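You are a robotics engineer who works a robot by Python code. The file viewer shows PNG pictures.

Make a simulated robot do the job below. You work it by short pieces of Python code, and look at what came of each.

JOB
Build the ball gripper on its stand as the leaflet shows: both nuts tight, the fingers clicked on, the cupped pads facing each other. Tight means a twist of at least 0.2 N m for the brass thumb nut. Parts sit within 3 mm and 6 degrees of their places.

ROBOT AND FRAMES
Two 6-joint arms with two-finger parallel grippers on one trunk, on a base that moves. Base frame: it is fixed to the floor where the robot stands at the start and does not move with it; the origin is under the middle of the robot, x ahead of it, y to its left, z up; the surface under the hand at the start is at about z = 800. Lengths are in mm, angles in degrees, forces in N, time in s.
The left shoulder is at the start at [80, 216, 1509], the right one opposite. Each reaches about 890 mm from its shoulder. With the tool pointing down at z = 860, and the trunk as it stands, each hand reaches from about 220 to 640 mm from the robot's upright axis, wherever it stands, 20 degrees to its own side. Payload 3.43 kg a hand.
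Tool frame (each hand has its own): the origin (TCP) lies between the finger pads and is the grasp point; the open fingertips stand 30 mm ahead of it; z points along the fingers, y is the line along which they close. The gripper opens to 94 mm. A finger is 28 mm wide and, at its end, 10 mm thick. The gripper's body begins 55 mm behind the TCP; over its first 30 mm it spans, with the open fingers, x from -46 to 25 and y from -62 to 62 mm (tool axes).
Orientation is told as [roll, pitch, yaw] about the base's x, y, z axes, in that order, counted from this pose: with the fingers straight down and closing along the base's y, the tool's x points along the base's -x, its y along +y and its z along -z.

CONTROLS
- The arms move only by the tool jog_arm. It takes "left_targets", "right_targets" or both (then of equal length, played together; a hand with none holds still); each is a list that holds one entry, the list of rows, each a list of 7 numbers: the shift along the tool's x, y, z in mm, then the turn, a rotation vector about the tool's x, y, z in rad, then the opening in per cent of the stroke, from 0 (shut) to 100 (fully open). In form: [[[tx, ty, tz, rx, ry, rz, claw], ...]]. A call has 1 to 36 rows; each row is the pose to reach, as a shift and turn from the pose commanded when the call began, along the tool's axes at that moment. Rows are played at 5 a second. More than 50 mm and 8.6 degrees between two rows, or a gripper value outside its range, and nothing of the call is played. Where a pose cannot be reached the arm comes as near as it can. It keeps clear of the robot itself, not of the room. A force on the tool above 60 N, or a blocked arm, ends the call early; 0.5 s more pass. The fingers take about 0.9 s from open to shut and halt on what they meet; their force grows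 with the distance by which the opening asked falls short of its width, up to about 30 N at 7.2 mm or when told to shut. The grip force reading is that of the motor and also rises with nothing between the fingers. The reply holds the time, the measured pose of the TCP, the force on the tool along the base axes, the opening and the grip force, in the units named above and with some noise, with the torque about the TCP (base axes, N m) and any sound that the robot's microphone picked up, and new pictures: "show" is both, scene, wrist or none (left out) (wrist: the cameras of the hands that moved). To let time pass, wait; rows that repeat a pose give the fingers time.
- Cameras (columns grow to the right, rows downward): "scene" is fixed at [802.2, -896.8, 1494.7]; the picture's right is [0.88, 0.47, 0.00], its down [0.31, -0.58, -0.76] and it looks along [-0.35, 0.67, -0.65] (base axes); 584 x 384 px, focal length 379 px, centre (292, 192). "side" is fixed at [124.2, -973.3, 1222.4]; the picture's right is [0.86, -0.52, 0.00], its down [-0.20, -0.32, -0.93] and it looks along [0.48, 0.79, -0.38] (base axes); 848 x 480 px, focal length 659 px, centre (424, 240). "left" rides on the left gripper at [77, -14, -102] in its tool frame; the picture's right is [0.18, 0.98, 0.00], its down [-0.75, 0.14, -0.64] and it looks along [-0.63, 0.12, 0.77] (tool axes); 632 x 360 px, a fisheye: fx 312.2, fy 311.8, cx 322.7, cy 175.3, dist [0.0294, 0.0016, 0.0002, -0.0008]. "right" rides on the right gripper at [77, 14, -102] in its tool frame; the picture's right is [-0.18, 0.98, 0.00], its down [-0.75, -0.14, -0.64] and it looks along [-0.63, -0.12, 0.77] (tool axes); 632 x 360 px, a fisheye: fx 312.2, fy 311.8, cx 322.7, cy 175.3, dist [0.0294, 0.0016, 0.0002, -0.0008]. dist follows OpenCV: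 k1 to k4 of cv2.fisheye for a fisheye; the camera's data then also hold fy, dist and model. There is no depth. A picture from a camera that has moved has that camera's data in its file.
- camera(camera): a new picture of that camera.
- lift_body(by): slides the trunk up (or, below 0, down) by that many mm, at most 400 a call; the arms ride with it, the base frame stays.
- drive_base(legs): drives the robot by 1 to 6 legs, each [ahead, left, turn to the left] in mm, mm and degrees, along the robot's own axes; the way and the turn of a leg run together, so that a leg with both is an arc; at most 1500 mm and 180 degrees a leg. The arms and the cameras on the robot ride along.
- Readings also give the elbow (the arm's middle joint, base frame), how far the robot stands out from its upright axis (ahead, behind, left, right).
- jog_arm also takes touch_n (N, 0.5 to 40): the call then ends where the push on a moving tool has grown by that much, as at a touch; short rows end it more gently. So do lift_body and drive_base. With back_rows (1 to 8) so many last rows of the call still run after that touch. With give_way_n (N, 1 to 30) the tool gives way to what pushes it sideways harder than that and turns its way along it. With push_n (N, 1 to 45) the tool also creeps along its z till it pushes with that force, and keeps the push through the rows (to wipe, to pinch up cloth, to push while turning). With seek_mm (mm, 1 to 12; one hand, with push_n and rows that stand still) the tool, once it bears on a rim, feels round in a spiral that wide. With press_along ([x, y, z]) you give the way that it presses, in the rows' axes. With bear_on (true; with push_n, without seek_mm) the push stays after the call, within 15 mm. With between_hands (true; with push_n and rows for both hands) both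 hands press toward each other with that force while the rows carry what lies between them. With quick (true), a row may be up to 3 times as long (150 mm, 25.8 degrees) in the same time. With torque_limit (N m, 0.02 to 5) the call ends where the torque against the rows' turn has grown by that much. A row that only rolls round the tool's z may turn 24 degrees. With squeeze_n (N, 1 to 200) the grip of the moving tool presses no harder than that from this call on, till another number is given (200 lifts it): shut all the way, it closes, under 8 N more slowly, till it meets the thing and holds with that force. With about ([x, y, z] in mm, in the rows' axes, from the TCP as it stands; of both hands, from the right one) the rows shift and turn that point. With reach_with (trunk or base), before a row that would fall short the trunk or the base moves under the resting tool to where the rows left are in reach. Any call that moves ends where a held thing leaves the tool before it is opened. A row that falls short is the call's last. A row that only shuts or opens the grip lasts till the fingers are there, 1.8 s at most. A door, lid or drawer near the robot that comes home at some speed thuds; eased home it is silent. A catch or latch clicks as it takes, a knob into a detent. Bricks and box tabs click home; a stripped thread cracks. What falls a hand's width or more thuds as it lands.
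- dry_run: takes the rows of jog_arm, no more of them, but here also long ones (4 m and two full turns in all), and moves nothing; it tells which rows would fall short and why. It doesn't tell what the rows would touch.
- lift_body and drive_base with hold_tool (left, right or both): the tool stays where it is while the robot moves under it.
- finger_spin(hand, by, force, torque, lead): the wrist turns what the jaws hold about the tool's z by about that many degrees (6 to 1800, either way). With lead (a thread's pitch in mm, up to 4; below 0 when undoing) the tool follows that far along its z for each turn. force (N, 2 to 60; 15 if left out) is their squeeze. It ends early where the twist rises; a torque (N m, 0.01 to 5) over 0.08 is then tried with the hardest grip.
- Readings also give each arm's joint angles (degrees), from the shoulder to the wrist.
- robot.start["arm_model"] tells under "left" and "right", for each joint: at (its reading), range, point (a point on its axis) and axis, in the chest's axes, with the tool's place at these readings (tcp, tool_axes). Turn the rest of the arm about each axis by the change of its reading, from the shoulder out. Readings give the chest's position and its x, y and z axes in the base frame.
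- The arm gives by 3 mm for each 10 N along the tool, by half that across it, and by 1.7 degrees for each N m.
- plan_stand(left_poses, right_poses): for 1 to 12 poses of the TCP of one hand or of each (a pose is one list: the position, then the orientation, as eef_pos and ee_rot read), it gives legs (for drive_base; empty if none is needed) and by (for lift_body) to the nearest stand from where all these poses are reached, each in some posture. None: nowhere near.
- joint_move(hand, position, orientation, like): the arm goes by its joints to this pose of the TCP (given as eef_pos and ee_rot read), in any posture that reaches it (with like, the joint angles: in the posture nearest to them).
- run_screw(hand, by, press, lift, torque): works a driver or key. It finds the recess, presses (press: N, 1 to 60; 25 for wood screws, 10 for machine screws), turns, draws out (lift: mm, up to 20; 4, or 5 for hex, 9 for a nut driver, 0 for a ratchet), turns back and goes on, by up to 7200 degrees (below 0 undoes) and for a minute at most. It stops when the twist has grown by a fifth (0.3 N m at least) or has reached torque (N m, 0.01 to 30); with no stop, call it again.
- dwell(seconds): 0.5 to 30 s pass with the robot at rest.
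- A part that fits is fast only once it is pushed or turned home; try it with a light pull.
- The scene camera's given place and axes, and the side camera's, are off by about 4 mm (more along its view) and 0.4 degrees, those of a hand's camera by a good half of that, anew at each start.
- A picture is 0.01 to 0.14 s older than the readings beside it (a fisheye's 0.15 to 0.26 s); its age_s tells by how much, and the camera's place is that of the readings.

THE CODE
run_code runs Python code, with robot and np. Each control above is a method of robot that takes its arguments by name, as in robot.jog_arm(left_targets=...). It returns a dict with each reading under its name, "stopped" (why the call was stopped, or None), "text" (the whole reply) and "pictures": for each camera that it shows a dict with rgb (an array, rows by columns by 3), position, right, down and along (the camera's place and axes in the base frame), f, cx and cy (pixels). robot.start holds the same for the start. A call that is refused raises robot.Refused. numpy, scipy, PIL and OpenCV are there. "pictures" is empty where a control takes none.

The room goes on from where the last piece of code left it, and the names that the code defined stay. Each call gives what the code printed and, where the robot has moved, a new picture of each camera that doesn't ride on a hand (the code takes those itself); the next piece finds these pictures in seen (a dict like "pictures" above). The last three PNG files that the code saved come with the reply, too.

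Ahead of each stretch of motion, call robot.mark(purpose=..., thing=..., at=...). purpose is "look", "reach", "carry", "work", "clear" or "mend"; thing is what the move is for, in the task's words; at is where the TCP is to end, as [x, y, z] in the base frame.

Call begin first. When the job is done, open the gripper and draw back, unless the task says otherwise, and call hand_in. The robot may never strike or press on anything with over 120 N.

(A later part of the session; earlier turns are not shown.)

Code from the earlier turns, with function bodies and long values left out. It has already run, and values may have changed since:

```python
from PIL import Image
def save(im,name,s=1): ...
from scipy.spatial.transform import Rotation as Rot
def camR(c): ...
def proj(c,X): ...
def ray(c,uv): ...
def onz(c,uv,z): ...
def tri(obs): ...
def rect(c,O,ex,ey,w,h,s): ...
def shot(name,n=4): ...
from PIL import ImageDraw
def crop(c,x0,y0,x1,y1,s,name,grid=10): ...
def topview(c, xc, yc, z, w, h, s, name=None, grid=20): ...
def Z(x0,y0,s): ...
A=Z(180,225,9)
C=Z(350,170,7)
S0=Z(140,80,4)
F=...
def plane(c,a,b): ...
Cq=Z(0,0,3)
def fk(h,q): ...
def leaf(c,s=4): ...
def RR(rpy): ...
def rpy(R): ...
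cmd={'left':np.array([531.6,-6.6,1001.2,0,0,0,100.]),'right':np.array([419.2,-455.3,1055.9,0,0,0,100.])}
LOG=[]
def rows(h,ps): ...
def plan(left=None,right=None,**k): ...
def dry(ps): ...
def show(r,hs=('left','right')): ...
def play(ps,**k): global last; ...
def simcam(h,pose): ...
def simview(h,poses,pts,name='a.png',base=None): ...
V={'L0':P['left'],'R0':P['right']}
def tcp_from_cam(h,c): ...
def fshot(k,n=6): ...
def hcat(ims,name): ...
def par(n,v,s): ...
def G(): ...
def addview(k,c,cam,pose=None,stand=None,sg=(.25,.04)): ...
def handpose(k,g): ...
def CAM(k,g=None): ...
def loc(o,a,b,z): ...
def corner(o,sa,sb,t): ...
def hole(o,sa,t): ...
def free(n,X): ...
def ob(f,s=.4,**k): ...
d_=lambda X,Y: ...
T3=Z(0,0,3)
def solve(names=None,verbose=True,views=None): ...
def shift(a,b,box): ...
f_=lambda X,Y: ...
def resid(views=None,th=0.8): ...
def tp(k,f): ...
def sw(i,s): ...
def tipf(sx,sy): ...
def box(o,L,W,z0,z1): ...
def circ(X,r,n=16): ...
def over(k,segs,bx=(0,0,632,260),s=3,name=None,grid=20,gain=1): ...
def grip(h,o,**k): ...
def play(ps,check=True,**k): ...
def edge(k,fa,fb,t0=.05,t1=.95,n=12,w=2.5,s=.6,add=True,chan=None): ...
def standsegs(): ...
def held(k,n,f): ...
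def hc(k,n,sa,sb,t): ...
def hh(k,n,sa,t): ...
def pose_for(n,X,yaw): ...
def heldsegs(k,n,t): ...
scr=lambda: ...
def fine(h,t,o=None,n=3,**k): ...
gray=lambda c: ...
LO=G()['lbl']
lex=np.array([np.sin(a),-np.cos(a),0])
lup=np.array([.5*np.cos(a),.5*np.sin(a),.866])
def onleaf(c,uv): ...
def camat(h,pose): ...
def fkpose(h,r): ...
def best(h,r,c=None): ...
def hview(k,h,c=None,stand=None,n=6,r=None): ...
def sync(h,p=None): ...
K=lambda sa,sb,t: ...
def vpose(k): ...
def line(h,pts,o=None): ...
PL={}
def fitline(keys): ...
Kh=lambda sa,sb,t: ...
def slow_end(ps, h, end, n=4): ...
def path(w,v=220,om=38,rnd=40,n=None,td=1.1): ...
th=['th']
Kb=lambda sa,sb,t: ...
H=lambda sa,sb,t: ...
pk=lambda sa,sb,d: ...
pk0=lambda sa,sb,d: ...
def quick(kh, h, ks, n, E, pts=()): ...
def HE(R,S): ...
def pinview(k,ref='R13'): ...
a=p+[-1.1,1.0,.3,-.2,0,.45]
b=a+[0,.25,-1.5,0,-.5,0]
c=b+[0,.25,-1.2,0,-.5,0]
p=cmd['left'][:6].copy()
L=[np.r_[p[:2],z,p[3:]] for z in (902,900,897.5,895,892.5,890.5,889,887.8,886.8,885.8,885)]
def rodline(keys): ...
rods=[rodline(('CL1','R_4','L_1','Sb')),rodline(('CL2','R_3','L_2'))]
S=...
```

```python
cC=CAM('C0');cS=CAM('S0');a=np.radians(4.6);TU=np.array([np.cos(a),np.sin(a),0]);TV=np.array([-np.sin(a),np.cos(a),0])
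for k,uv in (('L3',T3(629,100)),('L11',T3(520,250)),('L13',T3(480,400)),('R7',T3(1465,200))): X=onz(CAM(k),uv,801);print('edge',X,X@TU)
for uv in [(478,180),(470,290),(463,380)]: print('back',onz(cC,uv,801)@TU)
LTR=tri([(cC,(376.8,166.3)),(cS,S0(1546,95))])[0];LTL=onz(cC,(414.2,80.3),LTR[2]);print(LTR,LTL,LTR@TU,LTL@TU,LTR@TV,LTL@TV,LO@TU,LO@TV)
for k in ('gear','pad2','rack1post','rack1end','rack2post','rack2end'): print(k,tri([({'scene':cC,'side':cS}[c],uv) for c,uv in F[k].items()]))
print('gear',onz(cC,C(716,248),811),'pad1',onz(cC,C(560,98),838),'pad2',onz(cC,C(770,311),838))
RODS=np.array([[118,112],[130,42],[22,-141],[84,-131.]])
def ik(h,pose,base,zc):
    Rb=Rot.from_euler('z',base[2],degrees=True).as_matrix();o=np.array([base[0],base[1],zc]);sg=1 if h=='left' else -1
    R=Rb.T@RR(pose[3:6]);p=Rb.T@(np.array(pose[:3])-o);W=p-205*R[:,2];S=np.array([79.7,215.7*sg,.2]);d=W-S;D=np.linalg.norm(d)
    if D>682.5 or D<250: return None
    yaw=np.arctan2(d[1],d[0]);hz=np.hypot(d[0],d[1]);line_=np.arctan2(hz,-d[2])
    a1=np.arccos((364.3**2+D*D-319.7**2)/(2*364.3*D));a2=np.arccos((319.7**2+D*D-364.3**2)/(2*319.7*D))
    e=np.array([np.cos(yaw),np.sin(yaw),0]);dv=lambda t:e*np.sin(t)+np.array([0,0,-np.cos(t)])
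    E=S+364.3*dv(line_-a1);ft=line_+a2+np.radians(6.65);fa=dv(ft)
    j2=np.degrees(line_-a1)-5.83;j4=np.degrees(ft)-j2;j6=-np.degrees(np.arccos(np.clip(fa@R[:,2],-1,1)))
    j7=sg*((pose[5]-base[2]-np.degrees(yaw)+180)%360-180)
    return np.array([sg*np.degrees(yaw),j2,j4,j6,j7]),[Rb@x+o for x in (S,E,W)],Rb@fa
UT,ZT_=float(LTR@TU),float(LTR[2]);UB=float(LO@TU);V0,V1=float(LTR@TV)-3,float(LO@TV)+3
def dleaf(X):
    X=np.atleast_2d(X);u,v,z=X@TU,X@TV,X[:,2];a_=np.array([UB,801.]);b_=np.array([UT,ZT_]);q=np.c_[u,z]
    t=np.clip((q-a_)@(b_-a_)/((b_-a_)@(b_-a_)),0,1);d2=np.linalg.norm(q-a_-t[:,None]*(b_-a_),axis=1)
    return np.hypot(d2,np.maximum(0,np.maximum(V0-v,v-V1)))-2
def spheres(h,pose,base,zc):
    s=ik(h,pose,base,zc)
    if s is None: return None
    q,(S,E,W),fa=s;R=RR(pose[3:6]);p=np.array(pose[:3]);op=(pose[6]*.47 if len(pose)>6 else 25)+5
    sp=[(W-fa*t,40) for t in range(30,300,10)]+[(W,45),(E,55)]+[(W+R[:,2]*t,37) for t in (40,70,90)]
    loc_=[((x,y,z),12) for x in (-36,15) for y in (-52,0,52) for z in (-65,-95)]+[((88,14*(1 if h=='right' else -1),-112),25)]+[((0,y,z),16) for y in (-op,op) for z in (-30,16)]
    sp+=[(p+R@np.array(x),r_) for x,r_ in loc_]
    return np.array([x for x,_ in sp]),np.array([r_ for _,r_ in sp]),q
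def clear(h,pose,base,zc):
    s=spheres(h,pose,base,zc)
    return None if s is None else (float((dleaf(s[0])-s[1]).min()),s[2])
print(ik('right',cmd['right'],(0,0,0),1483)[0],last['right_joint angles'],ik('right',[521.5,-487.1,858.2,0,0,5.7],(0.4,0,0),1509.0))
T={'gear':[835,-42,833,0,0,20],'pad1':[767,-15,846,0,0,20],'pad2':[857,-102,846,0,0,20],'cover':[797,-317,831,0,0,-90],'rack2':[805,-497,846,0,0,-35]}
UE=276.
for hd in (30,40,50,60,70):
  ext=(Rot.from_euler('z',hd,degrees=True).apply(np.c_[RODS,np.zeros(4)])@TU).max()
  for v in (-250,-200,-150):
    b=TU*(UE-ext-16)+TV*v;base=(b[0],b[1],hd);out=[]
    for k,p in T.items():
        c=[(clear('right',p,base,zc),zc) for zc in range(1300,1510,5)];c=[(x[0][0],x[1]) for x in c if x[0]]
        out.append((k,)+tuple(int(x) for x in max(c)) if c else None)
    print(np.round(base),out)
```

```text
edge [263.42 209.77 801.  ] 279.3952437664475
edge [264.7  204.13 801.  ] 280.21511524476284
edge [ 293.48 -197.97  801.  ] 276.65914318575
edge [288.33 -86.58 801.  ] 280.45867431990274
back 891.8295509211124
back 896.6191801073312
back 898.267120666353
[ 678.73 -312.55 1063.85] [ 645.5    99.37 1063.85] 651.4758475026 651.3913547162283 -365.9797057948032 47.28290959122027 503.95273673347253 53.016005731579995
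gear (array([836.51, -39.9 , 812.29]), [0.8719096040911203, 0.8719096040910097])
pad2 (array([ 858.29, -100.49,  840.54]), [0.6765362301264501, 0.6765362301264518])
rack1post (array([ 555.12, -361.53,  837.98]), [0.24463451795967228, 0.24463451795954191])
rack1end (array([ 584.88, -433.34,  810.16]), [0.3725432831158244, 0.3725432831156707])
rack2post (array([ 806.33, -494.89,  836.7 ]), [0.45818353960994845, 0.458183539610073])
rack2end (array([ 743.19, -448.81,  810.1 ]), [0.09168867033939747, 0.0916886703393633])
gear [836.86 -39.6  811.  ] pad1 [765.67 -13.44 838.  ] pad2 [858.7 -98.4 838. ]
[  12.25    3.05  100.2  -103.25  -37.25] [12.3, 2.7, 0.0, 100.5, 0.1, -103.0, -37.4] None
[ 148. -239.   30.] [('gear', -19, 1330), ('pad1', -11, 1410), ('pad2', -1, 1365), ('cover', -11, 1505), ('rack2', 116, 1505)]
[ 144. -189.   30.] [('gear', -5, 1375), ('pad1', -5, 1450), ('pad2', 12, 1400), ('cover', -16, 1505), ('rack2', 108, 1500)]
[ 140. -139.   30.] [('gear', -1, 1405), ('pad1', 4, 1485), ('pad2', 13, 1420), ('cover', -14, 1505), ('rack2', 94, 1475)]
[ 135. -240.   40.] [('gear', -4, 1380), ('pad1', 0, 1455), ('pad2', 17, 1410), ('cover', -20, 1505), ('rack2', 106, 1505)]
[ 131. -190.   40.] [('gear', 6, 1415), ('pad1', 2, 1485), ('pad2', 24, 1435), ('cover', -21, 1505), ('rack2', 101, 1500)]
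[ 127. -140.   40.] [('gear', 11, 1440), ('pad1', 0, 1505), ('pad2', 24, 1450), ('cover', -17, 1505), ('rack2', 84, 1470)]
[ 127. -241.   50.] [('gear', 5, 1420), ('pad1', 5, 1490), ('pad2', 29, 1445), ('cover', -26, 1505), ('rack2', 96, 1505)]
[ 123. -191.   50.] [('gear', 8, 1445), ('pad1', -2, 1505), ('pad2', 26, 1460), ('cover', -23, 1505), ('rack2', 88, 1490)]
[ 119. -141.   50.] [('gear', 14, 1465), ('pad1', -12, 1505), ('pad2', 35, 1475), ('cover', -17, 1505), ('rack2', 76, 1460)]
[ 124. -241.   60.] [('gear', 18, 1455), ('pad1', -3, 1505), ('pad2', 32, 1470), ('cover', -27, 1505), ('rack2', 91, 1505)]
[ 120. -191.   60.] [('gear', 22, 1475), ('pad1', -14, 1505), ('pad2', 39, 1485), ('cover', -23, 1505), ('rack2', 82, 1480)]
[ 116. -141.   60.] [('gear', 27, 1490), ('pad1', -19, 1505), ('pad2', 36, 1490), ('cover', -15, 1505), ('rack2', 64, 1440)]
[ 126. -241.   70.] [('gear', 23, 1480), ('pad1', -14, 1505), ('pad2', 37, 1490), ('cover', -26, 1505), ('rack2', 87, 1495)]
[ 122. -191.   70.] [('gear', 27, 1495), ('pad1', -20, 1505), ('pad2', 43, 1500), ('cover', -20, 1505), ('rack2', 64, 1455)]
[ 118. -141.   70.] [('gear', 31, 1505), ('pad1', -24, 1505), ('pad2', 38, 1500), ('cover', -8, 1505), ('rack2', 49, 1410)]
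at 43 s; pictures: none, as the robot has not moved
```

```python
im=Image.fromarray(V['S3']['rgb']).resize((1696,960),Image.BICUBIC);d=ImageDraw.Draw(im);X,R_,q=spheres('right',np.r_[vpose('R3'),70],(0.2,0,0),1509.2)
for x,r_ in zip(X,R_):
    u,v=(proj(cS,x)+.5)*2;rr=2*r_*cS['f']/((x-cS['position'])@cS['along']);d.ellipse([u-rr,v-rr,u+rr,v+rr],outline=(0,255,0))
im.crop((400,0,1400,900)).save('a.png')
UE=279.
def tilt(pose,ang,dirn):
    # lean so that the wrist moves toward heading dirn
    R=Rot.from_rotvec(np.radians(ang)*np.array([-np.sin(np.radians(dirn)),np.cos(np.radians(dirn)),0])).as_matrix()@RR(pose[3:6]);e=rpy(R);e[2]+=360*np.round((pose[5]-e[2])/360)
    return np.r_[pose[:3],e,pose[6:]]
def ztop(h,p,base,D=681.):
    sg=1 if h=='left' else -1;S=Rot.from_euler('z',base[2],degrees=True).apply([79.7,215.7*sg,0])[:2]+base[:2];W=np.array(p[:3])-205*RR(p[3:6])[:,2]
    hz=np.linalg.norm(W[:2]-S);return min(1509,W[2]+np.sqrt(max(0,D*D-hz*hz)))
def basefor(hd,v,m=16):
    ext=(Rot.from_euler('z',hd,degrees=True).apply(np.c_[RODS,np.zeros(4)])@TU).max();b=TU*(UE-ext-m)+TV*v;return np.array([b[0],b[1],hd])
T={'gear':[837,-40,833,0,0,20],'pad1':[766,-13,848,0,0,20],'pad2':[859,-99,848,0,0,20]}
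for hd in (60,70,80,90):
  for v in (-350,-300,-250,-200,-150):
    base=basefor(hd,v);out=[]
    for k,p in T.items():
        o=[]
        for ang in (0,8,16):
            pp=tilt(np.array(p,float),ang,5);pp[:3]+=TU*25*np.sin(np.radians(ang));zc=ztop('right',pp,base);c=clear('right',pp,base,zc);o.append((int(c[0]),int(zc)) if c else None)
        out.append((k,o))
    print(np.round(base),out)
```

```text
[ 135. -340.   60.] [('gear', [(0, 1388), (-11, 1335), (-36, 1265)]), ('pad1', [(4, 1460), (6, 1421), (-1, 1372)]), ('pad2', [(24, 1424), (13, 1373), (-10, 1306)])]
[ 131. -290.   60.] [('gear', [(9, 1425), (3, 1378), (-16, 1317)]), ('pad1', [(9, 1497), (14, 1461), (10, 1416)]), ('pad2', [(31, 1452), (24, 1405), (4, 1344)])]
[ 127. -241.   60.] [('gear', [(16, 1453), (12, 1409), (-2, 1354)]), ('pad1', [(-1, 1509), (20, 1491), (18, 1449)]), ('pad2', [(36, 1472), (31, 1427), (15, 1370)])]
[ 123. -191.   60.] [('gear', [(21, 1474), (19, 1432), (6, 1380)]), ('pad1', [(-12, 1509), (16, 1509), (24, 1474)]), ('pad2', [(39, 1485), (35, 1442), (21, 1388)])]
[ 119. -141.   60.] [('gear', [(24, 1488), (23, 1448), (12, 1397)]), ('pad1', [(-18, 1509), (3, 1509), (28, 1492)]), ('pad2', [(41, 1493), (38, 1450), (24, 1397)])]
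[ 137. -340.   70.] [('gear', [(11, 1429), (5, 1382), (-13, 1323)]), ('pad1', [(10, 1497), (16, 1462), (12, 1419)]), ('pad2', [(33, 1457), (27, 1411), (9, 1353)])]
[ 133. -290.   70.] [('gear', [(18, 1458), (15, 1415), (0, 1361)]), ('pad1', [(-2, 1509), (21, 1494), (20, 1453)]), ('pad2', [(39, 1478), (34, 1434), (19, 1380)])]
[ 129. -240.   70.] [('gear', [(23, 1479), (22, 1439), (10, 1388)]), ('pad1', [(-12, 1509), (13, 1509), (26, 1479)]), ('pad2', [(42, 1493), (39, 1450), (26, 1398)])]
[ 125. -191.   70.] [('gear', [(26, 1494), (26, 1455), (16, 1406)]), ('pad1', [(-18, 1509), (1, 1509), (30, 1498)]), ('pad2', [(44, 1501), (42, 1460), (29, 1408)])]
[ 121. -141.   70.] [('gear', [(28, 1504), (29, 1465), (20, 1418)]), ('pad1', [(-22, 1509), (-5, 1509), (28, 1509)]), ('pad2', [(44, 1504), (43, 1463), (30, 1412)])]
[ 143. -340.   80.] [('gear', [(20, 1459), (16, 1417), (2, 1364)]), ('pad1', [(-1, 1509), (22, 1494), (21, 1454)]), ('pad2', [(40, 1481), (36, 1438), (22, 1385)])]
[ 139. -290.   80.] [('gear', [(25, 1482), (23, 1442), (12, 1392)]), ('pad1', [(-12, 1509), (13, 1509), (27, 1481)]), ('pad2', [(44, 1497), (41, 1455), (29, 1404)])]
[ 135. -240.   80.] [('gear', [(28, 1498), (28, 1459), (19, 1412)]), ('pad1', [(-18, 1509), (0, 1509), (31, 1501)]), ('pad2', [(46, 1506), (44, 1466), (33, 1416)])]
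[ 131. -190.   80.] [('gear', [(30, 1508), (31, 1470), (23, 1424)]), ('pad1', [(-22, 1509), (-6, 1509), (24, 1509)]), ('pad2', [(43, 1509), (45, 1470), (34, 1420)])]
[ 127. -140.   80.] [('gear', [(23, 1509), (32, 1476), (25, 1430)]), ('pad1', [(-25, 1509), (-10, 1509), (15, 1509)]), ('pad2', [(46, 1508), (45, 1468), (34, 1418)])]
[ 148. -339.   90.] [('gear', [(23, 1476), (21, 1435), (9, 1384)]), ('pad1', [(-10, 1509), (19, 1509), (25, 1473)]), ('pad2', [(42, 1492), (40, 1450), (26, 1398)])]
[ 144. -289.   90.] [('gear', [(27, 1493), (27, 1454), (16, 1406)]), ('pad1', [(-17, 1509), (3, 1509), (30, 1495)]), ('pad2', [(45, 1503), (43, 1462), (31, 1411)])]
[ 140. -240.   90.] [('gear', [(29, 1505), (30, 1466), (21, 1419)]), ('pad1', [(-21, 1509), (-4, 1509), (30, 1509)]), ('pad2', [(46, 1508), (44, 1467), (33, 1417)])]
[ 136. -190.   90.] [('gear', [(26, 1509), (31, 1473), (23, 1427)]), ('pad1', [(-24, 1509), (-9, 1509), (18, 1509)]), ('pad2', [(46, 1507), (44, 1467), (33, 1417)])]
[ 132. -140.   90.] [('gear', [(25, 1509), (32, 1474), (24, 1427)]), ('pad1', [(-25, 1509), (-10, 1509), (14, 1509)]), ('pad2', [(44, 1501), (43, 1460), (30, 1409)])]
at 43 s; pictures: a.png
```

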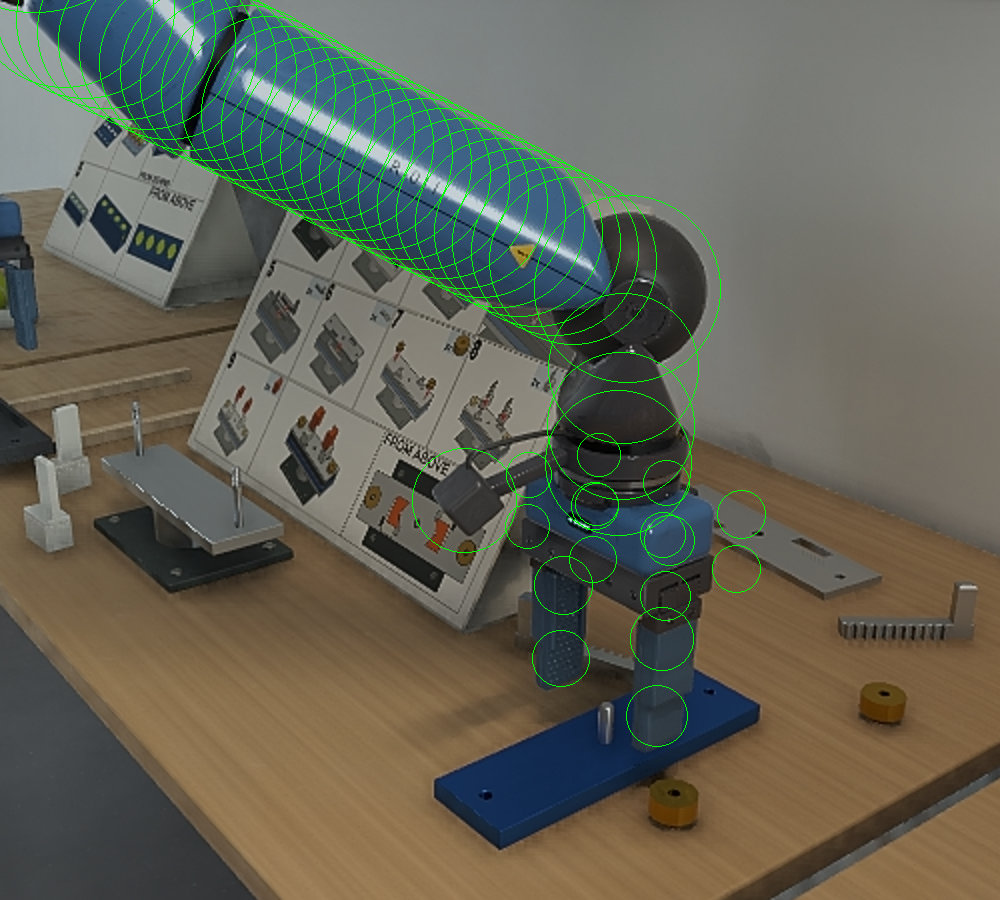

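```python
robot.mark(purpose='clear',thing='black housing',at=[372,366,1000])
p=cmd['left'].copy();p[2]+=2.5;p[6]=78
play({'left':np.array([p,p,p])},check=False)
p=sync('left');sync('right')
ps=plan(left=[[p[0],p[1],975,0,0,-85,78],[372,366,1000,0,0,-40,78]],right=[[260,-300,1000,0,0,-50,55]],rnd=45)
print(len(ps['left']));r=play(ps)
print(r['text'])
crop(fshot('side'),200,175,355,290,7,'c.png')
```

```text
t 43.9 stopped: None {'left_mean force': [0.26, 0.12, -0.28], 'right_mean force': [0.09, -0.16, -0.45], "left joints allow a turn about the tool's z of": [120.0, -210.0]}
  left [426.2, -95.2, 887.3] [0.1, -3.0, -85.0] F [-0.1, 0.3, 0.5] T [-0.03, 0.01, 0.0] w 73.8 g 0.1
17
Traceback (most recent call last):
  File "code49", line 7, in <module>
    print(len(ps['left']));r=play(ps)
                             ~~~~^^^^
  File "code19", line 11, in play
    if t!='every row is in reach': raise Exception(t)
                                   ^^^^^^^^^^^^^^^^^^
Exception: right hand would fall short: row 14, 15, 16, 17 (row 14: the arm would meet the robot's body; short by 8.0 mm and 3.0 degrees; no clear posture reaches the last pose from here; it does with the base -71.0 mm ahead and 71.0 to the left; it does with the tool turned by [-15.0, 1.0, 0.0] degrees about the base axes; with reach_with the robot looks for a place from which the rows are in reach)
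at 44 s; pictures: scene, side
```

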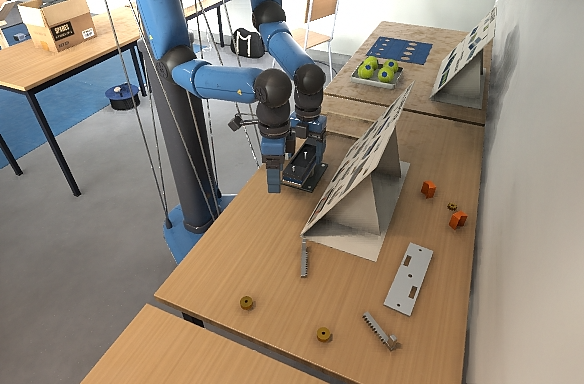

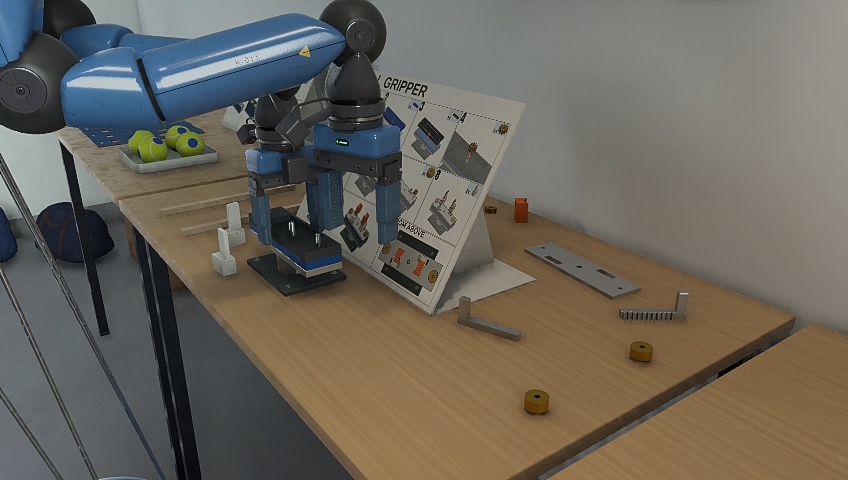

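```python
BASE=np.array([0.,0.,0.])
def tonow(p,base,zc):
    p=np.array(p,float);q=p.copy();q[:3]=Rot.from_euler('z',BASE[2]-base[2],degrees=True).apply(p[:3]-[base[0],base[1],0])+[BASE[0],BASE[1],last['chest position'][2]-zc];q[5]+=BASE[2]-base[2]
    return np.r_[q[:6],50]
def probe(h,poses,base,zc):
    t=dry({h:np.array([tonow(p,base,zc) for p in poses])});return t[:170]
B1=np.array([117,-191,70.])
for p in ([530,10,1000,0,0,30],[500,40,1000,0,0,30],[540,-30,1020,0,0,30],[427,-97,900,0,0,5],[427,-97,900,0,0,95],[837,-40,834,0,0,20],[837,-40,1000,0,0,20],[760,-20,1120,0,-18,20],[640,10,1120,0,-22,30],[590,20,1110,0,-20,30]):
    print(p,tonow(p,B1,1483).round(),ik('right',p,B1,1483)[0].round(),probe('right',[p],B1,1483))
B2=np.array([140,-320,15.])
for h,p in (('right',[427,-97,930,0,0,95]),('right',[427,-97,930,0,0,-85]),('right',[420,-12,930,0,0,0]),('right',[797,-347,832,0,0,89]),('right',[518,-549,832,0,0,0]),('left',[337,-50,860,0,0,0]),('left',[383,60,860,0,0,0]),('left',[427,-97,960,0,0,0]),('left',[410,130,947,0,0,-25])):
    print(h,p,ik(h,p,B2,1425)[0].round(),probe(h,[p],B2,1425))
```

```text
[530, 10, 1000, 0, 0, 30] [ 330. -319. 1001.    0.    0.  -40.   50.] [  22.  -12.  124. -112.   18.] every row is in reach
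[500, 40, 1000, 0, 0, 30] [ 348. -281. 1001.    0.    0.  -40.   50.] [  14.  -11.  123. -112.   26.] every row is in reach
[540, -30, 1020, 0, 0, 30] [ 296. -342. 1021.    0.    0.  -40.   50.] [  30.  -14.  129. -115.   10.] every row is in reach
[427, -97, 900, 0, 0, 5] [ 194. -259.  901.    0.    0.  -65.   50.] [ 21. -37. 122. -84.  44.] right hand would fall short: row 1 (row 1: the arm would meet the robot's body; short by 51.0 mm and 17.0 degrees; no clear posture reaches the last pose from here; it do
[427, -97, 900, 0, 0, 95] [ 194. -259.  901.    0.    0.   25.   50.] [ 21. -37. 122. -84. -46.] right hand would fall short: row 1 (row 1: the arm would meet the robot's body; short by 44.0 mm and 0.0 degrees; no clear posture reaches the last pose from here; it doe
[837, -40, 834, 0, 0, 20] [ 388. -625.  835.    0.    0.  -50.   50.] [ 53.  36.  27. -64.  -3.] every row is in reach
[837, -40, 1000, 0, 0, 20] [ 388. -625. 1001.    0.    0.  -50.   50.] [  53.   26.   76. -102.   -3.] every row is in reach
[760, -20, 1120, 0, -18, 20] [ 381. -546. 1121.    0.  -18.  -50.   50.] [  47.   13.  117. -112.    3.] every row is in reach
[640, 10, 1120, 0, -22, 30] [ 368. -423. 1121.    0.  -22.  -40.   50.] [  35.   -2.  136. -111.    5.] every row is in reach
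[590, 20, 1110, 0, -20, 30] [ 360. -372. 1111.    0.  -20.  -40.   50.] [  26.   -7.  139. -112.   14.] every row is in reach
right [427, -97, 930, 0, 0, 95] [ -54.   14.   92. -106.  -26.] right hand would fall short: row 1 (row 1: the arm would meet the other arm; short by 325.0 mm and 40.0 degrees; no clear posture reaches the last pose from here; it does
right [427, -97, 930, 0, 0, -85] [ -54.   14.   92. -106.  154.] right hand would fall short: row 1 (row 1: the arm would meet the other arm; short by 332.0 mm and 91.0 degrees; no clear posture reaches the last pose from here; it does
right [420, -12, 930, 0, 0, 0] [-58.  27.  72. -99.  73.] right hand would fall short: row 1 (row 1: the arm would meet the other arm; short by 413.0 mm and 31.0 degrees; no clear posture reaches the last pose from here; it does
right [797, -347, 832, 0, 0, 89] [ -2.  39.  34. -73. -72.] every row is in reach
right [518, -549, 832, 0, 0, 0] [ 25. -17. 108. -91. -10.] every row is in reach
left [337, -50, 860, 0, 0, 0] [ -2. -28. 121. -92. -13.] every row is in reach
left [383, 60, 860, 0, 0, 0] [ 19. -14. 111. -97. -34.] every row is in reach
left [427, -97, 960, 0, 0, 0] [ -16.  -12.  127. -115.    1.] every row is in reach
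left [410, 130, 947, 0, 0, -25] [  27.   -2.  115. -113.  -67.] every row is in reach
at 44 s; pictures: scene, side
```

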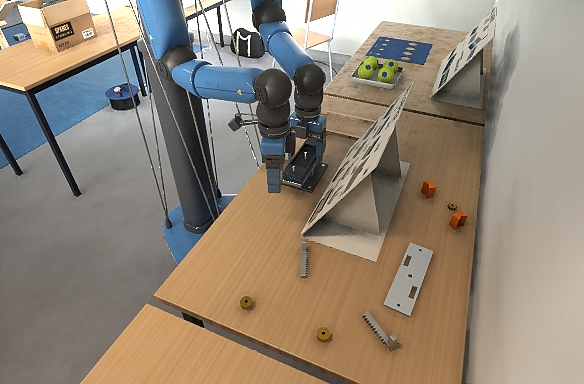

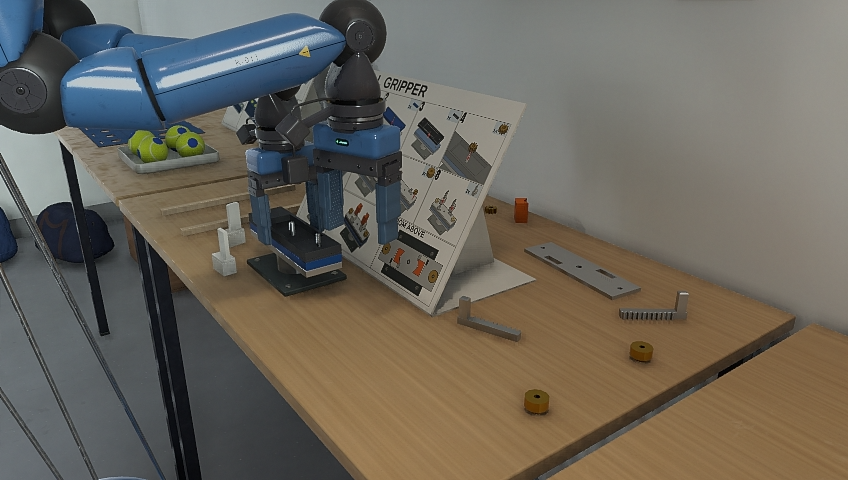

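```python
hcat([topview(CAM('C0'),0,0,290,900,900,1,None,100),topview(CAM('L11'),0,0,290,900,900,1,None,100)],'a.png')
print('leg seen in gap',onz(cC,A(20,785),775),onz(cC,A(205,870),775),onz(CAM('R1'),T3(362,30),775),onz(CAM('R1'),T3(393,100),775))
print('table corner',onz(cC,(154,294.5),801)@TU,onz(cC,(154,294.5),801)@TV,onz(cS,Cq(358,603),801)@TU,onz(cS,Cq(358,603),801)@TV)
for uv in (Cq(180,420),Cq(300,1006),Cq(329,1000),Cq(125,342)): print(onz(cS,uv,0)@TU,onz(cS,uv,0)@TV,onz(cS,uv,801)@TU,onz(cS,uv,801)@TV)
for c_m,r_ in LOG: print(r_['stands out'],end=' ')
hcat([crop(V['C8'],140,170,260,290,7,None),crop(V['S8'],60,380,260,480,4,None)],'b.png')
```

```text
leg seen in gap [ 394.57 -613.98  775.  ] [ 446.68 -610.92  775.  ] [ 360.86 -638.75  775.  ] [ 382.36 -635.62  775.  ]
table corner 279.600169112985 -644.6035485101759 279.037744149985 373.4800139512252
702.057022660138 4779.124964342849 270.5807305356212 1004.9271422846222
310.91703798473384 1391.6799264628473 135.70185171335098 -163.18352571696596
342.54663863017896 1386.4679882462171 146.6088549341906 -164.98078606030168
737.2610744452626 5995.7507077061855 282.7203307320041 1424.4626606166005
[481.0, 332.0, 312.0, 547.0] [575.0, 332.0, 307.0, 539.0] [577.0, 332.0, 307.0, 541.0] [578.0, 332.0, 307.0, 541.0] [502.0, 332.0, 307.0, 317.0] [475.0, 332.0, 307.0, 304.0] [478.0, 332.0, 307.0, 304.0] [478.0, 332.0, 307.0, 304.0] [478.0, 332.0, 307.0, 304.0] [476.0, 332.0, 307.0, 305.0] [476.0, 332.0, 307.0, 305.0] [477.0, 332.0, 307.0, 304.0] [481.0, 332.0, 307.0, 304.0] [493.0, 332.0, 311.0, 349.0] [493.0, 332.0, 311.0, 349.0] [493.0, 332.0, 314.0, 349.0] [493.0, 332.0, 314.0, 349.0] [492.0, 332.0, 314.0, 349.0] [492.0, 332.0, 314.0, 349.0] [493.0, 332.0, 314.0, 349.0] [493.0, 332.0, 314.0, 349.0] [493.0, 332.0, 314.0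, 349.0]
at 44 s; pictures: a.png, b.png
```

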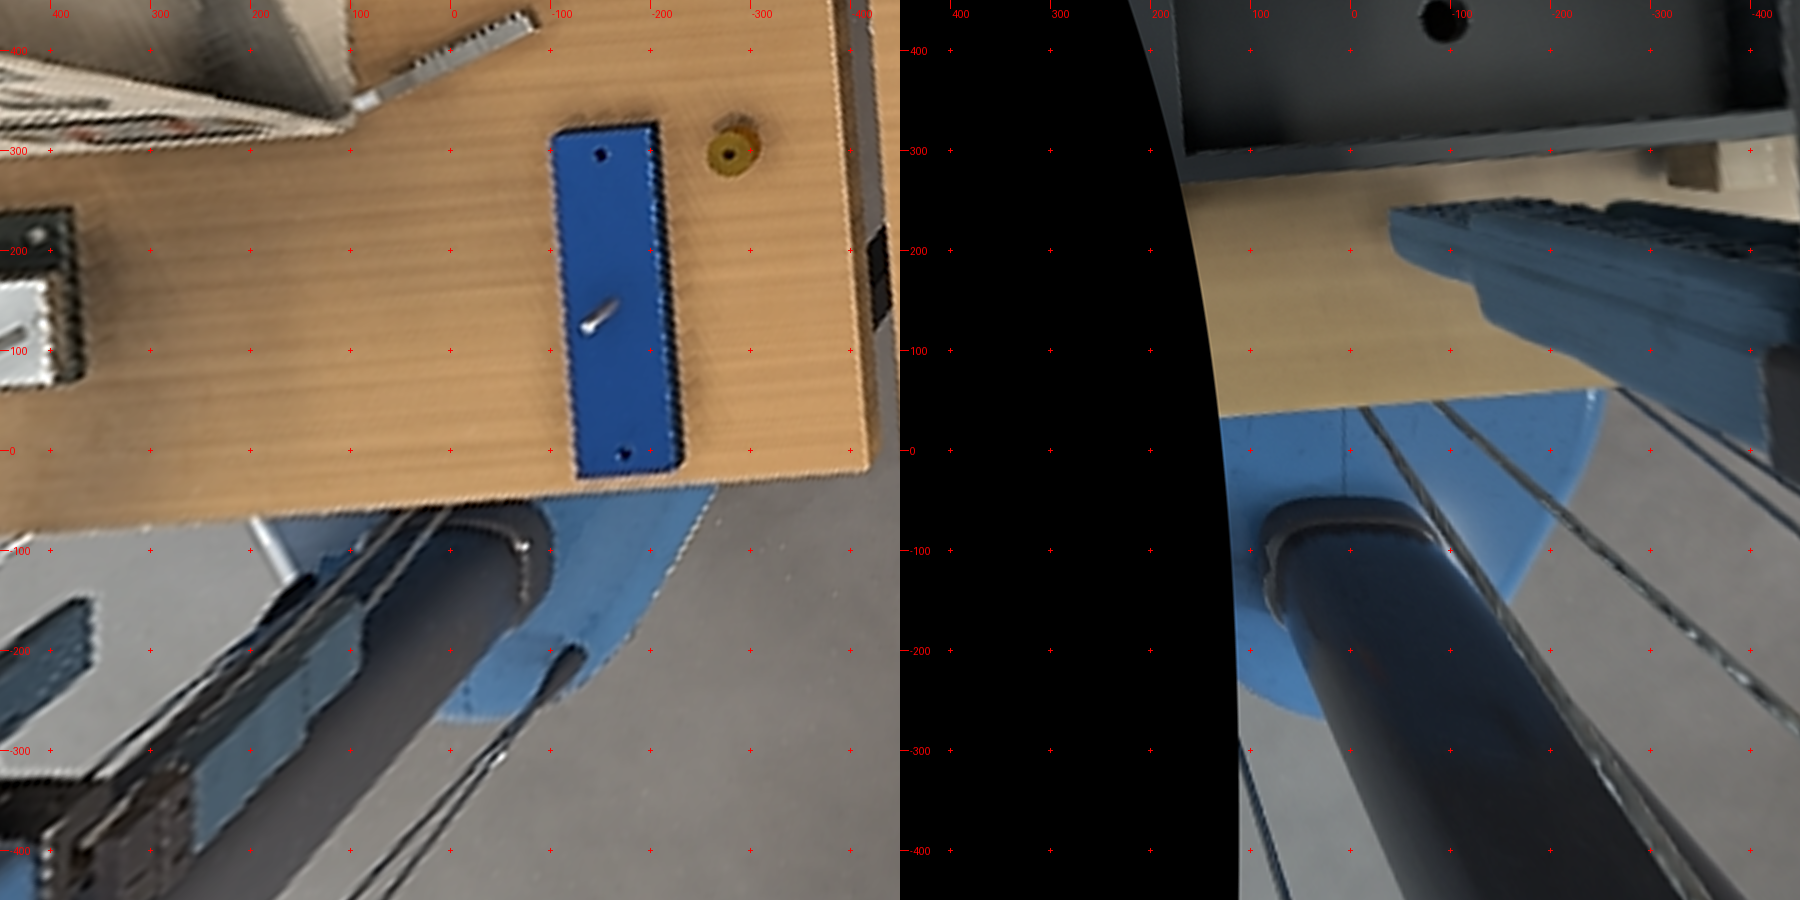

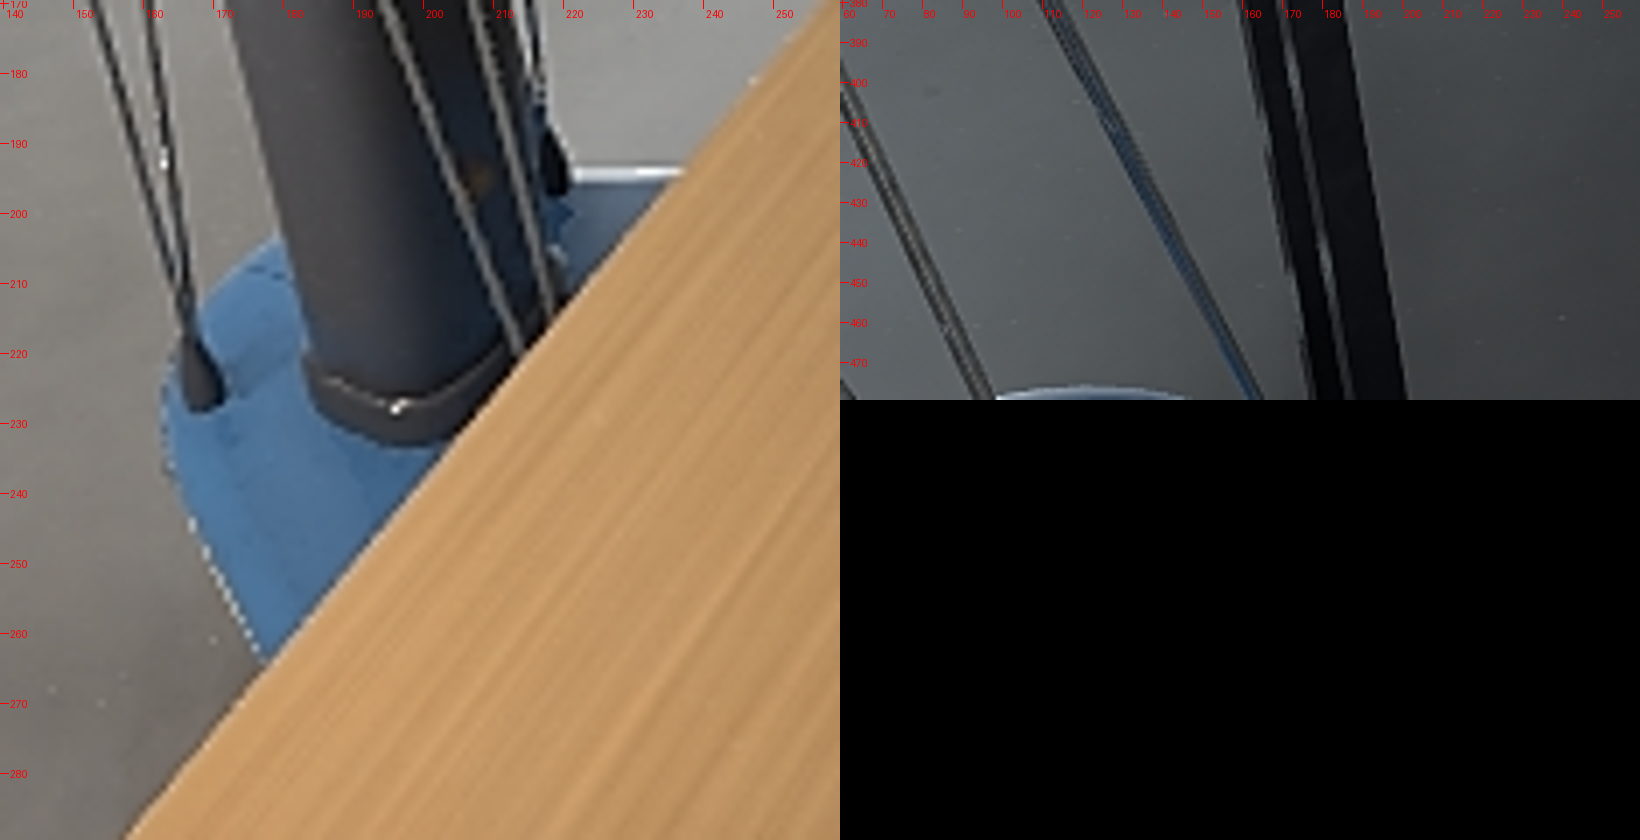

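```python
p=cmd['left']
robot.mark(purpose='clear',thing='black housing',at=[426,254,965])
ps=plan(left=[[p[0],p[1],965,0,0,-85,78],[426,254,965,0,0,-50,78]],right=[[348,-328,1000,0,0,-45,55]],rnd=45)
r=play(ps);sync('left');sync('right')
crop(fshot('side'),200,175,355,290,7,'c.png')
def leg_to(b):
    th_=np.radians(b[2]-BASE[2]);d=Rot.from_euler('z',-(BASE[2]+np.degrees(th_)/2),degrees=True).apply([b[0]-BASE[0],b[1]-BASE[1],0])[:2]/np.sinc(th_/2/np.pi)
    return [float(d[0]),float(d[1]),float(b[2]-BASE[2])]
def after_base(r,turn=0):
    global last
    last=r;LOG.append(({h:cmd[h].copy() for h in cmd},{a:b for a,b in r.items() if a!='pictures'}))
    ax=r['chest axes'][0];BASE[:]=[r['chest position'][0],r['chest position'][1],np.degrees(np.arctan2(ax[1],ax[0]))]
    for h in cmd: cmd[h][5]+=turn;sync(h)
    show(r);print(BASE,BASE[:2]@TU[:2],BASE[:2]@TV[:2],r['robot x, y, heading'],r['chest position'],cmd)
lg=leg_to([123,-281,75]);print(lg)
robot.mark(purpose='reach',thing='brass pinion',at=[530,-30,1000])
r=robot.drive_base(legs=[lg]);after_base(r,75)
for h in cmd: print(fkpose(h,r),tcp_from_cam(h,shot(h,1)))
```

```text
t 46.9 stopped: None {"left joints allow a turn about the tool's z of": [110.0, -220.0], "right joints allow a turn about the tool's z of": [150.0, -190.0]}
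  left [424.9, 251.3, 966.3] [0.3, 0.1, -50.0] F [0.7, -0.1, -0.3] T [0.0, 0.0, -0.01] w 73.8 g 0.0
  right [348.2, -328.8, 1000.7] [0.1, 0.2, -44.9] F [-0.3, -1.3, 0.1] T [0.01, 0.03, -0.01] w 52.4 g 0.0
[-79.00011146085262, -320.184794102076, 75.0]
t 50.3 stopped: None {'cut short': 'leg 1'}
  left [1.1, 195.2, 965.3] [0.5, 0.2, 22.8] F [0.9, 0.4, -0.8] T [0.01, 0.0, 0.0] w 73.8 g 0.2
  right [532.8, -48.6, 1000.1] [0.1, 0.2, 28.1] F [0.0, -0.6, -0.2] T [-0.02, 0.0, 0.0] w 52.4 g 0.1
[ 118.6  -284.7    72.93] 95.38534122848478 -293.2945391218962 [119.5, -280.1, 73.0] [118.6, -284.7, 1483.8] {'left': array([  1.68, 195.37, 965.83,   0.37,   0.13,  22.87,  78.  ]), 'right': array([533.39, -49.07, 999.95,   0.07,   0.17,  28.12,  55.  ])}
[  1.82 195.36 966.04   0.37   0.13  22.91] [  1.61 195.61 965.36   0.29   0.08  22.87]
[533.6  -49.48 999.92   0.05   0.21  28.16] [532.97 -47.63 999.93   0.08   0.12  28.08]
at 50 s; pictures: scene, side, c.png
```

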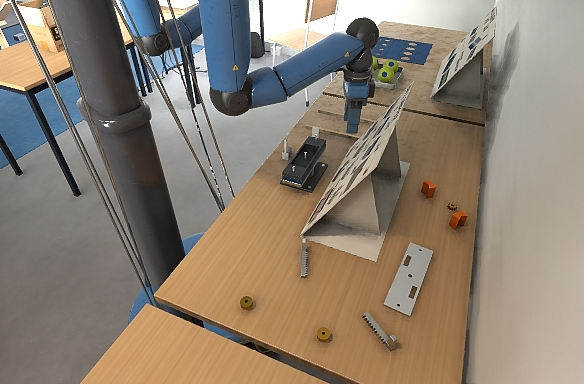

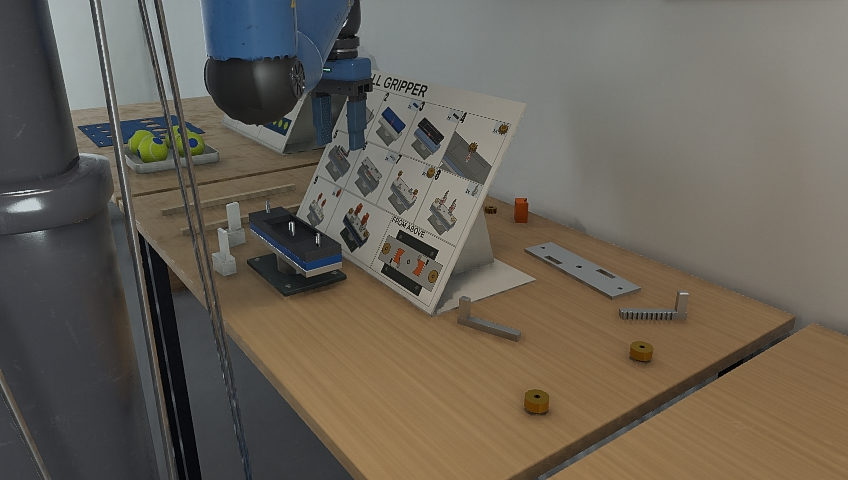

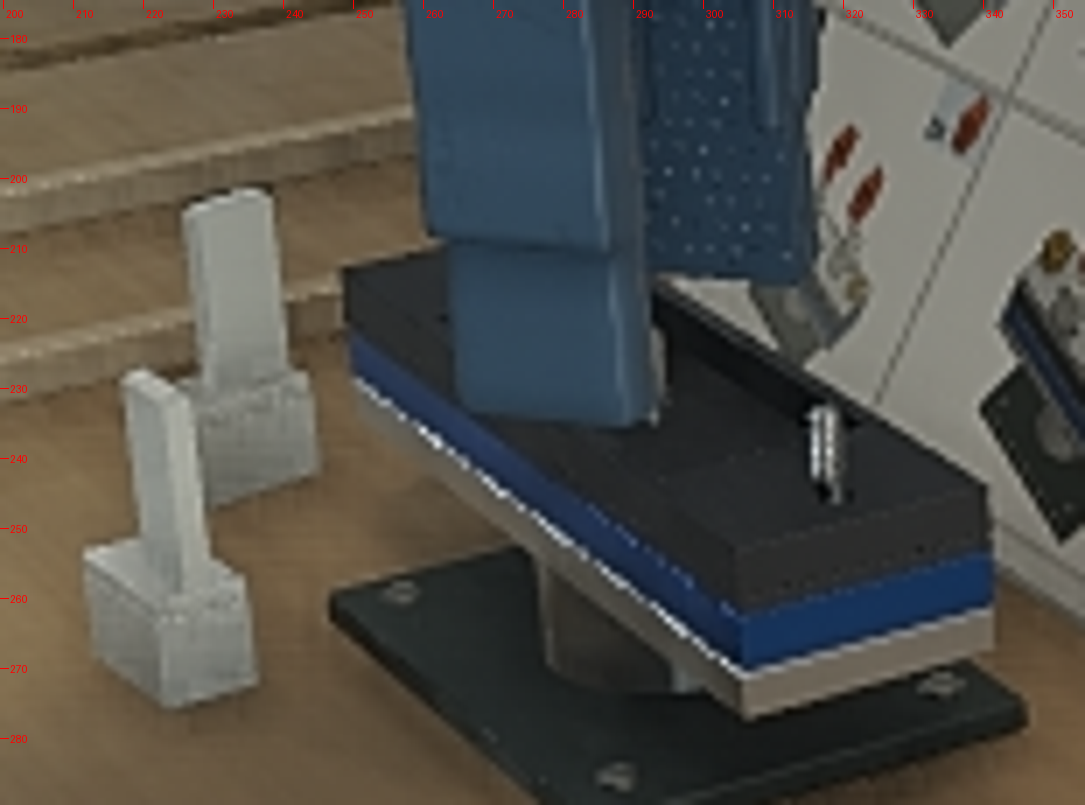

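```python
print(r['text'])
addview('C20',fshot('scene'),'scene');addview('S20',fshot('side'),'side');hview('R20','right')
print(shift(V['S0'],V['S20'],(500,230,700,420)),shift(V['S18'],V['S20'],(420,110,520,300)))
crop(V['C20'],100,180,330,384,6,'a.png',20)
save(leaf(CAM('R20'),3),'b.png');save(leaf(CAM('L0'),3),'c.png')
```

```text
clock: 50.3
left_eef_pos: [1.1, 195.2, 965.3]
left_ee_rot: [0.5, 0.2, 22.8]
left_wrist_force: [0.9, 0.4, -0.8]
left_ft_torque: [0.01, 0.0, 0.0]
left_width: 73.8
left_gripper_force: 0.2
left_joint angles: [5.9, -1.1, 0.0, 106.7, -0.3, -105.4, -56.0]
left_elbow: [-60.5, -113.3, 1119.2]
right_eef_pos: [532.8, -48.6, 1000.1]
right_ee_rot: [0.1, 0.2, 28.1]
right_wrist_force: [0.0, -0.6, -0.2]
right_ft_torque: [-0.02, 0.0, 0.0]
right_width: 52.4
right_gripper_force: 0.1
right_joint angles: [22.9, -8.7, 0.0, 120.7, 0.1, -112.2, 21.9]
right_elbow: [336.7, -284.9, 1122.3]
trunk travel left (down, up): [-816.0, 24.0]
robot x, y, heading: [119.5, -280.1, 73.0]
stands out: [477.0, 350.0, 377.0, 381.0]
chest position: [118.6, -284.7, 1483.8]
chest axes: [[0.2936, 0.9559, 0.0003], [-0.9559, 0.2936, 0.0005], [0.0004, -0.0005, 1.0]]
cut short: leg 1
R20 [533.39 -49.07 999.95   0.07   0.17  28.12] cmd [533.39 -49.07 999.95   0.07   0.17  28.12  55.  ]
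[-0.   0.1] [-0.   -0.03]
Traceback (most recent call last):
  File "code53", line 6, in <module>
    save(leaf(CAM('R20'),3),'b.png');save(leaf(CAM('L0'),3),'c.png')
         ~~~~^^^^^^^^^^^^^^
  File "code7", line 6, in leaf
    def leaf(c,s=4): return rect(c,LBL+up*H,ex,-up,420,H,s)
                                       ~~^~
TypeError: unsupported operand type(s) for *: 'float' and 'function'
at 50 s; pictures: a.png
```

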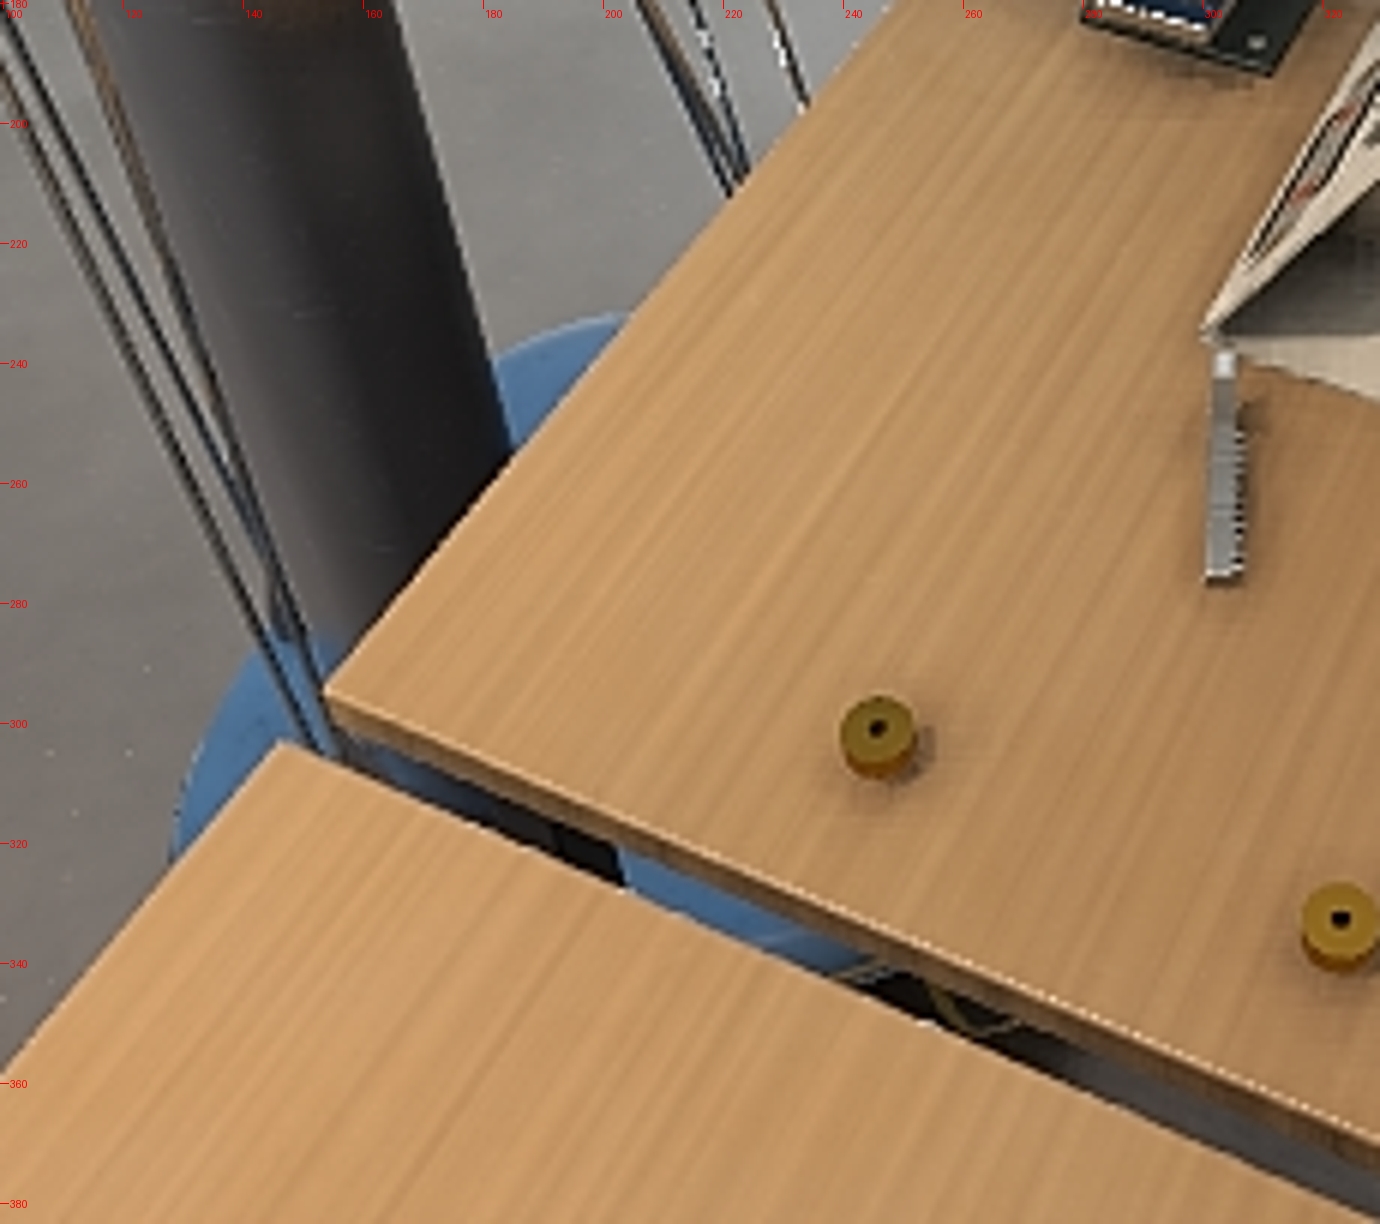

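```python
def leaf(c,s=4,x0=0,y0=0,w=420,h=300): return rect(c,LO+lup*(300-y0)+lex*x0,lex,-lup,w,h,s)
def audit(ps,h='right',zc=None,base=None):
    zc=zc or last['chest position'][2];base=BASE if base is None else base;out=[]
    for p in ps[h]:
        s=spheres(h,p,base,zc)
        if s is None: out.append(None);continue
        out.append((int((dleaf(s[0])-s[1]).min()),int((s[0]@TU+s[1]).max()),int(s[2][2]),int(s[2][3])))
    print(len(out),out);print(dry(ps) if base is BASE else '')
gp=np.array([837,-40,833,0,0,18,42.]);zc=ztop('right',gp,BASE);print(zc,clear('right',gp,BASE,zc))
ps=plan(right=[[565,-35,1135,0,-24,22,50],[800,-40,1135,0,-16,18,45],[835,-40,1010,0,0,18,42],[835,-40,905,0,0,18,42]],rnd=[55,70,50],v=200)
audit(ps)
save(leaf(CAM('R20'),3),'b.png');save(leaf(CAM('L0'),3),'c.png')
```

```text
1451.615596591632 (15.518066280411368, array([ 47.55,  41.83,  23.02, -64.85,   7.38]))
20 [(40, 593, 121, -112), (45, 594, 124, -112), (54, 594, 130, -113), (63, 595, 135, -113), (61, 608, 138, -114), (46, 640, 136, -115), (38, 678, 131, -115), (43, 716, 125, -115), (66, 755, 119, -114), (95, 793, 112, -113), (103, 830, 102, -111), (90, 855, 92, -108), (79, 871, 82, -104), (69, 882, 72, -100), (59, 887, 63, -94), (48, 888, 55, -87), (41, 888, 49, -82), (38, 888, 46, -80), (38, 888, 45, -79), (38, 888, 45, -79)]
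every row is in reach
at 50 s; pictures: scene, side, b.png, c.png
```

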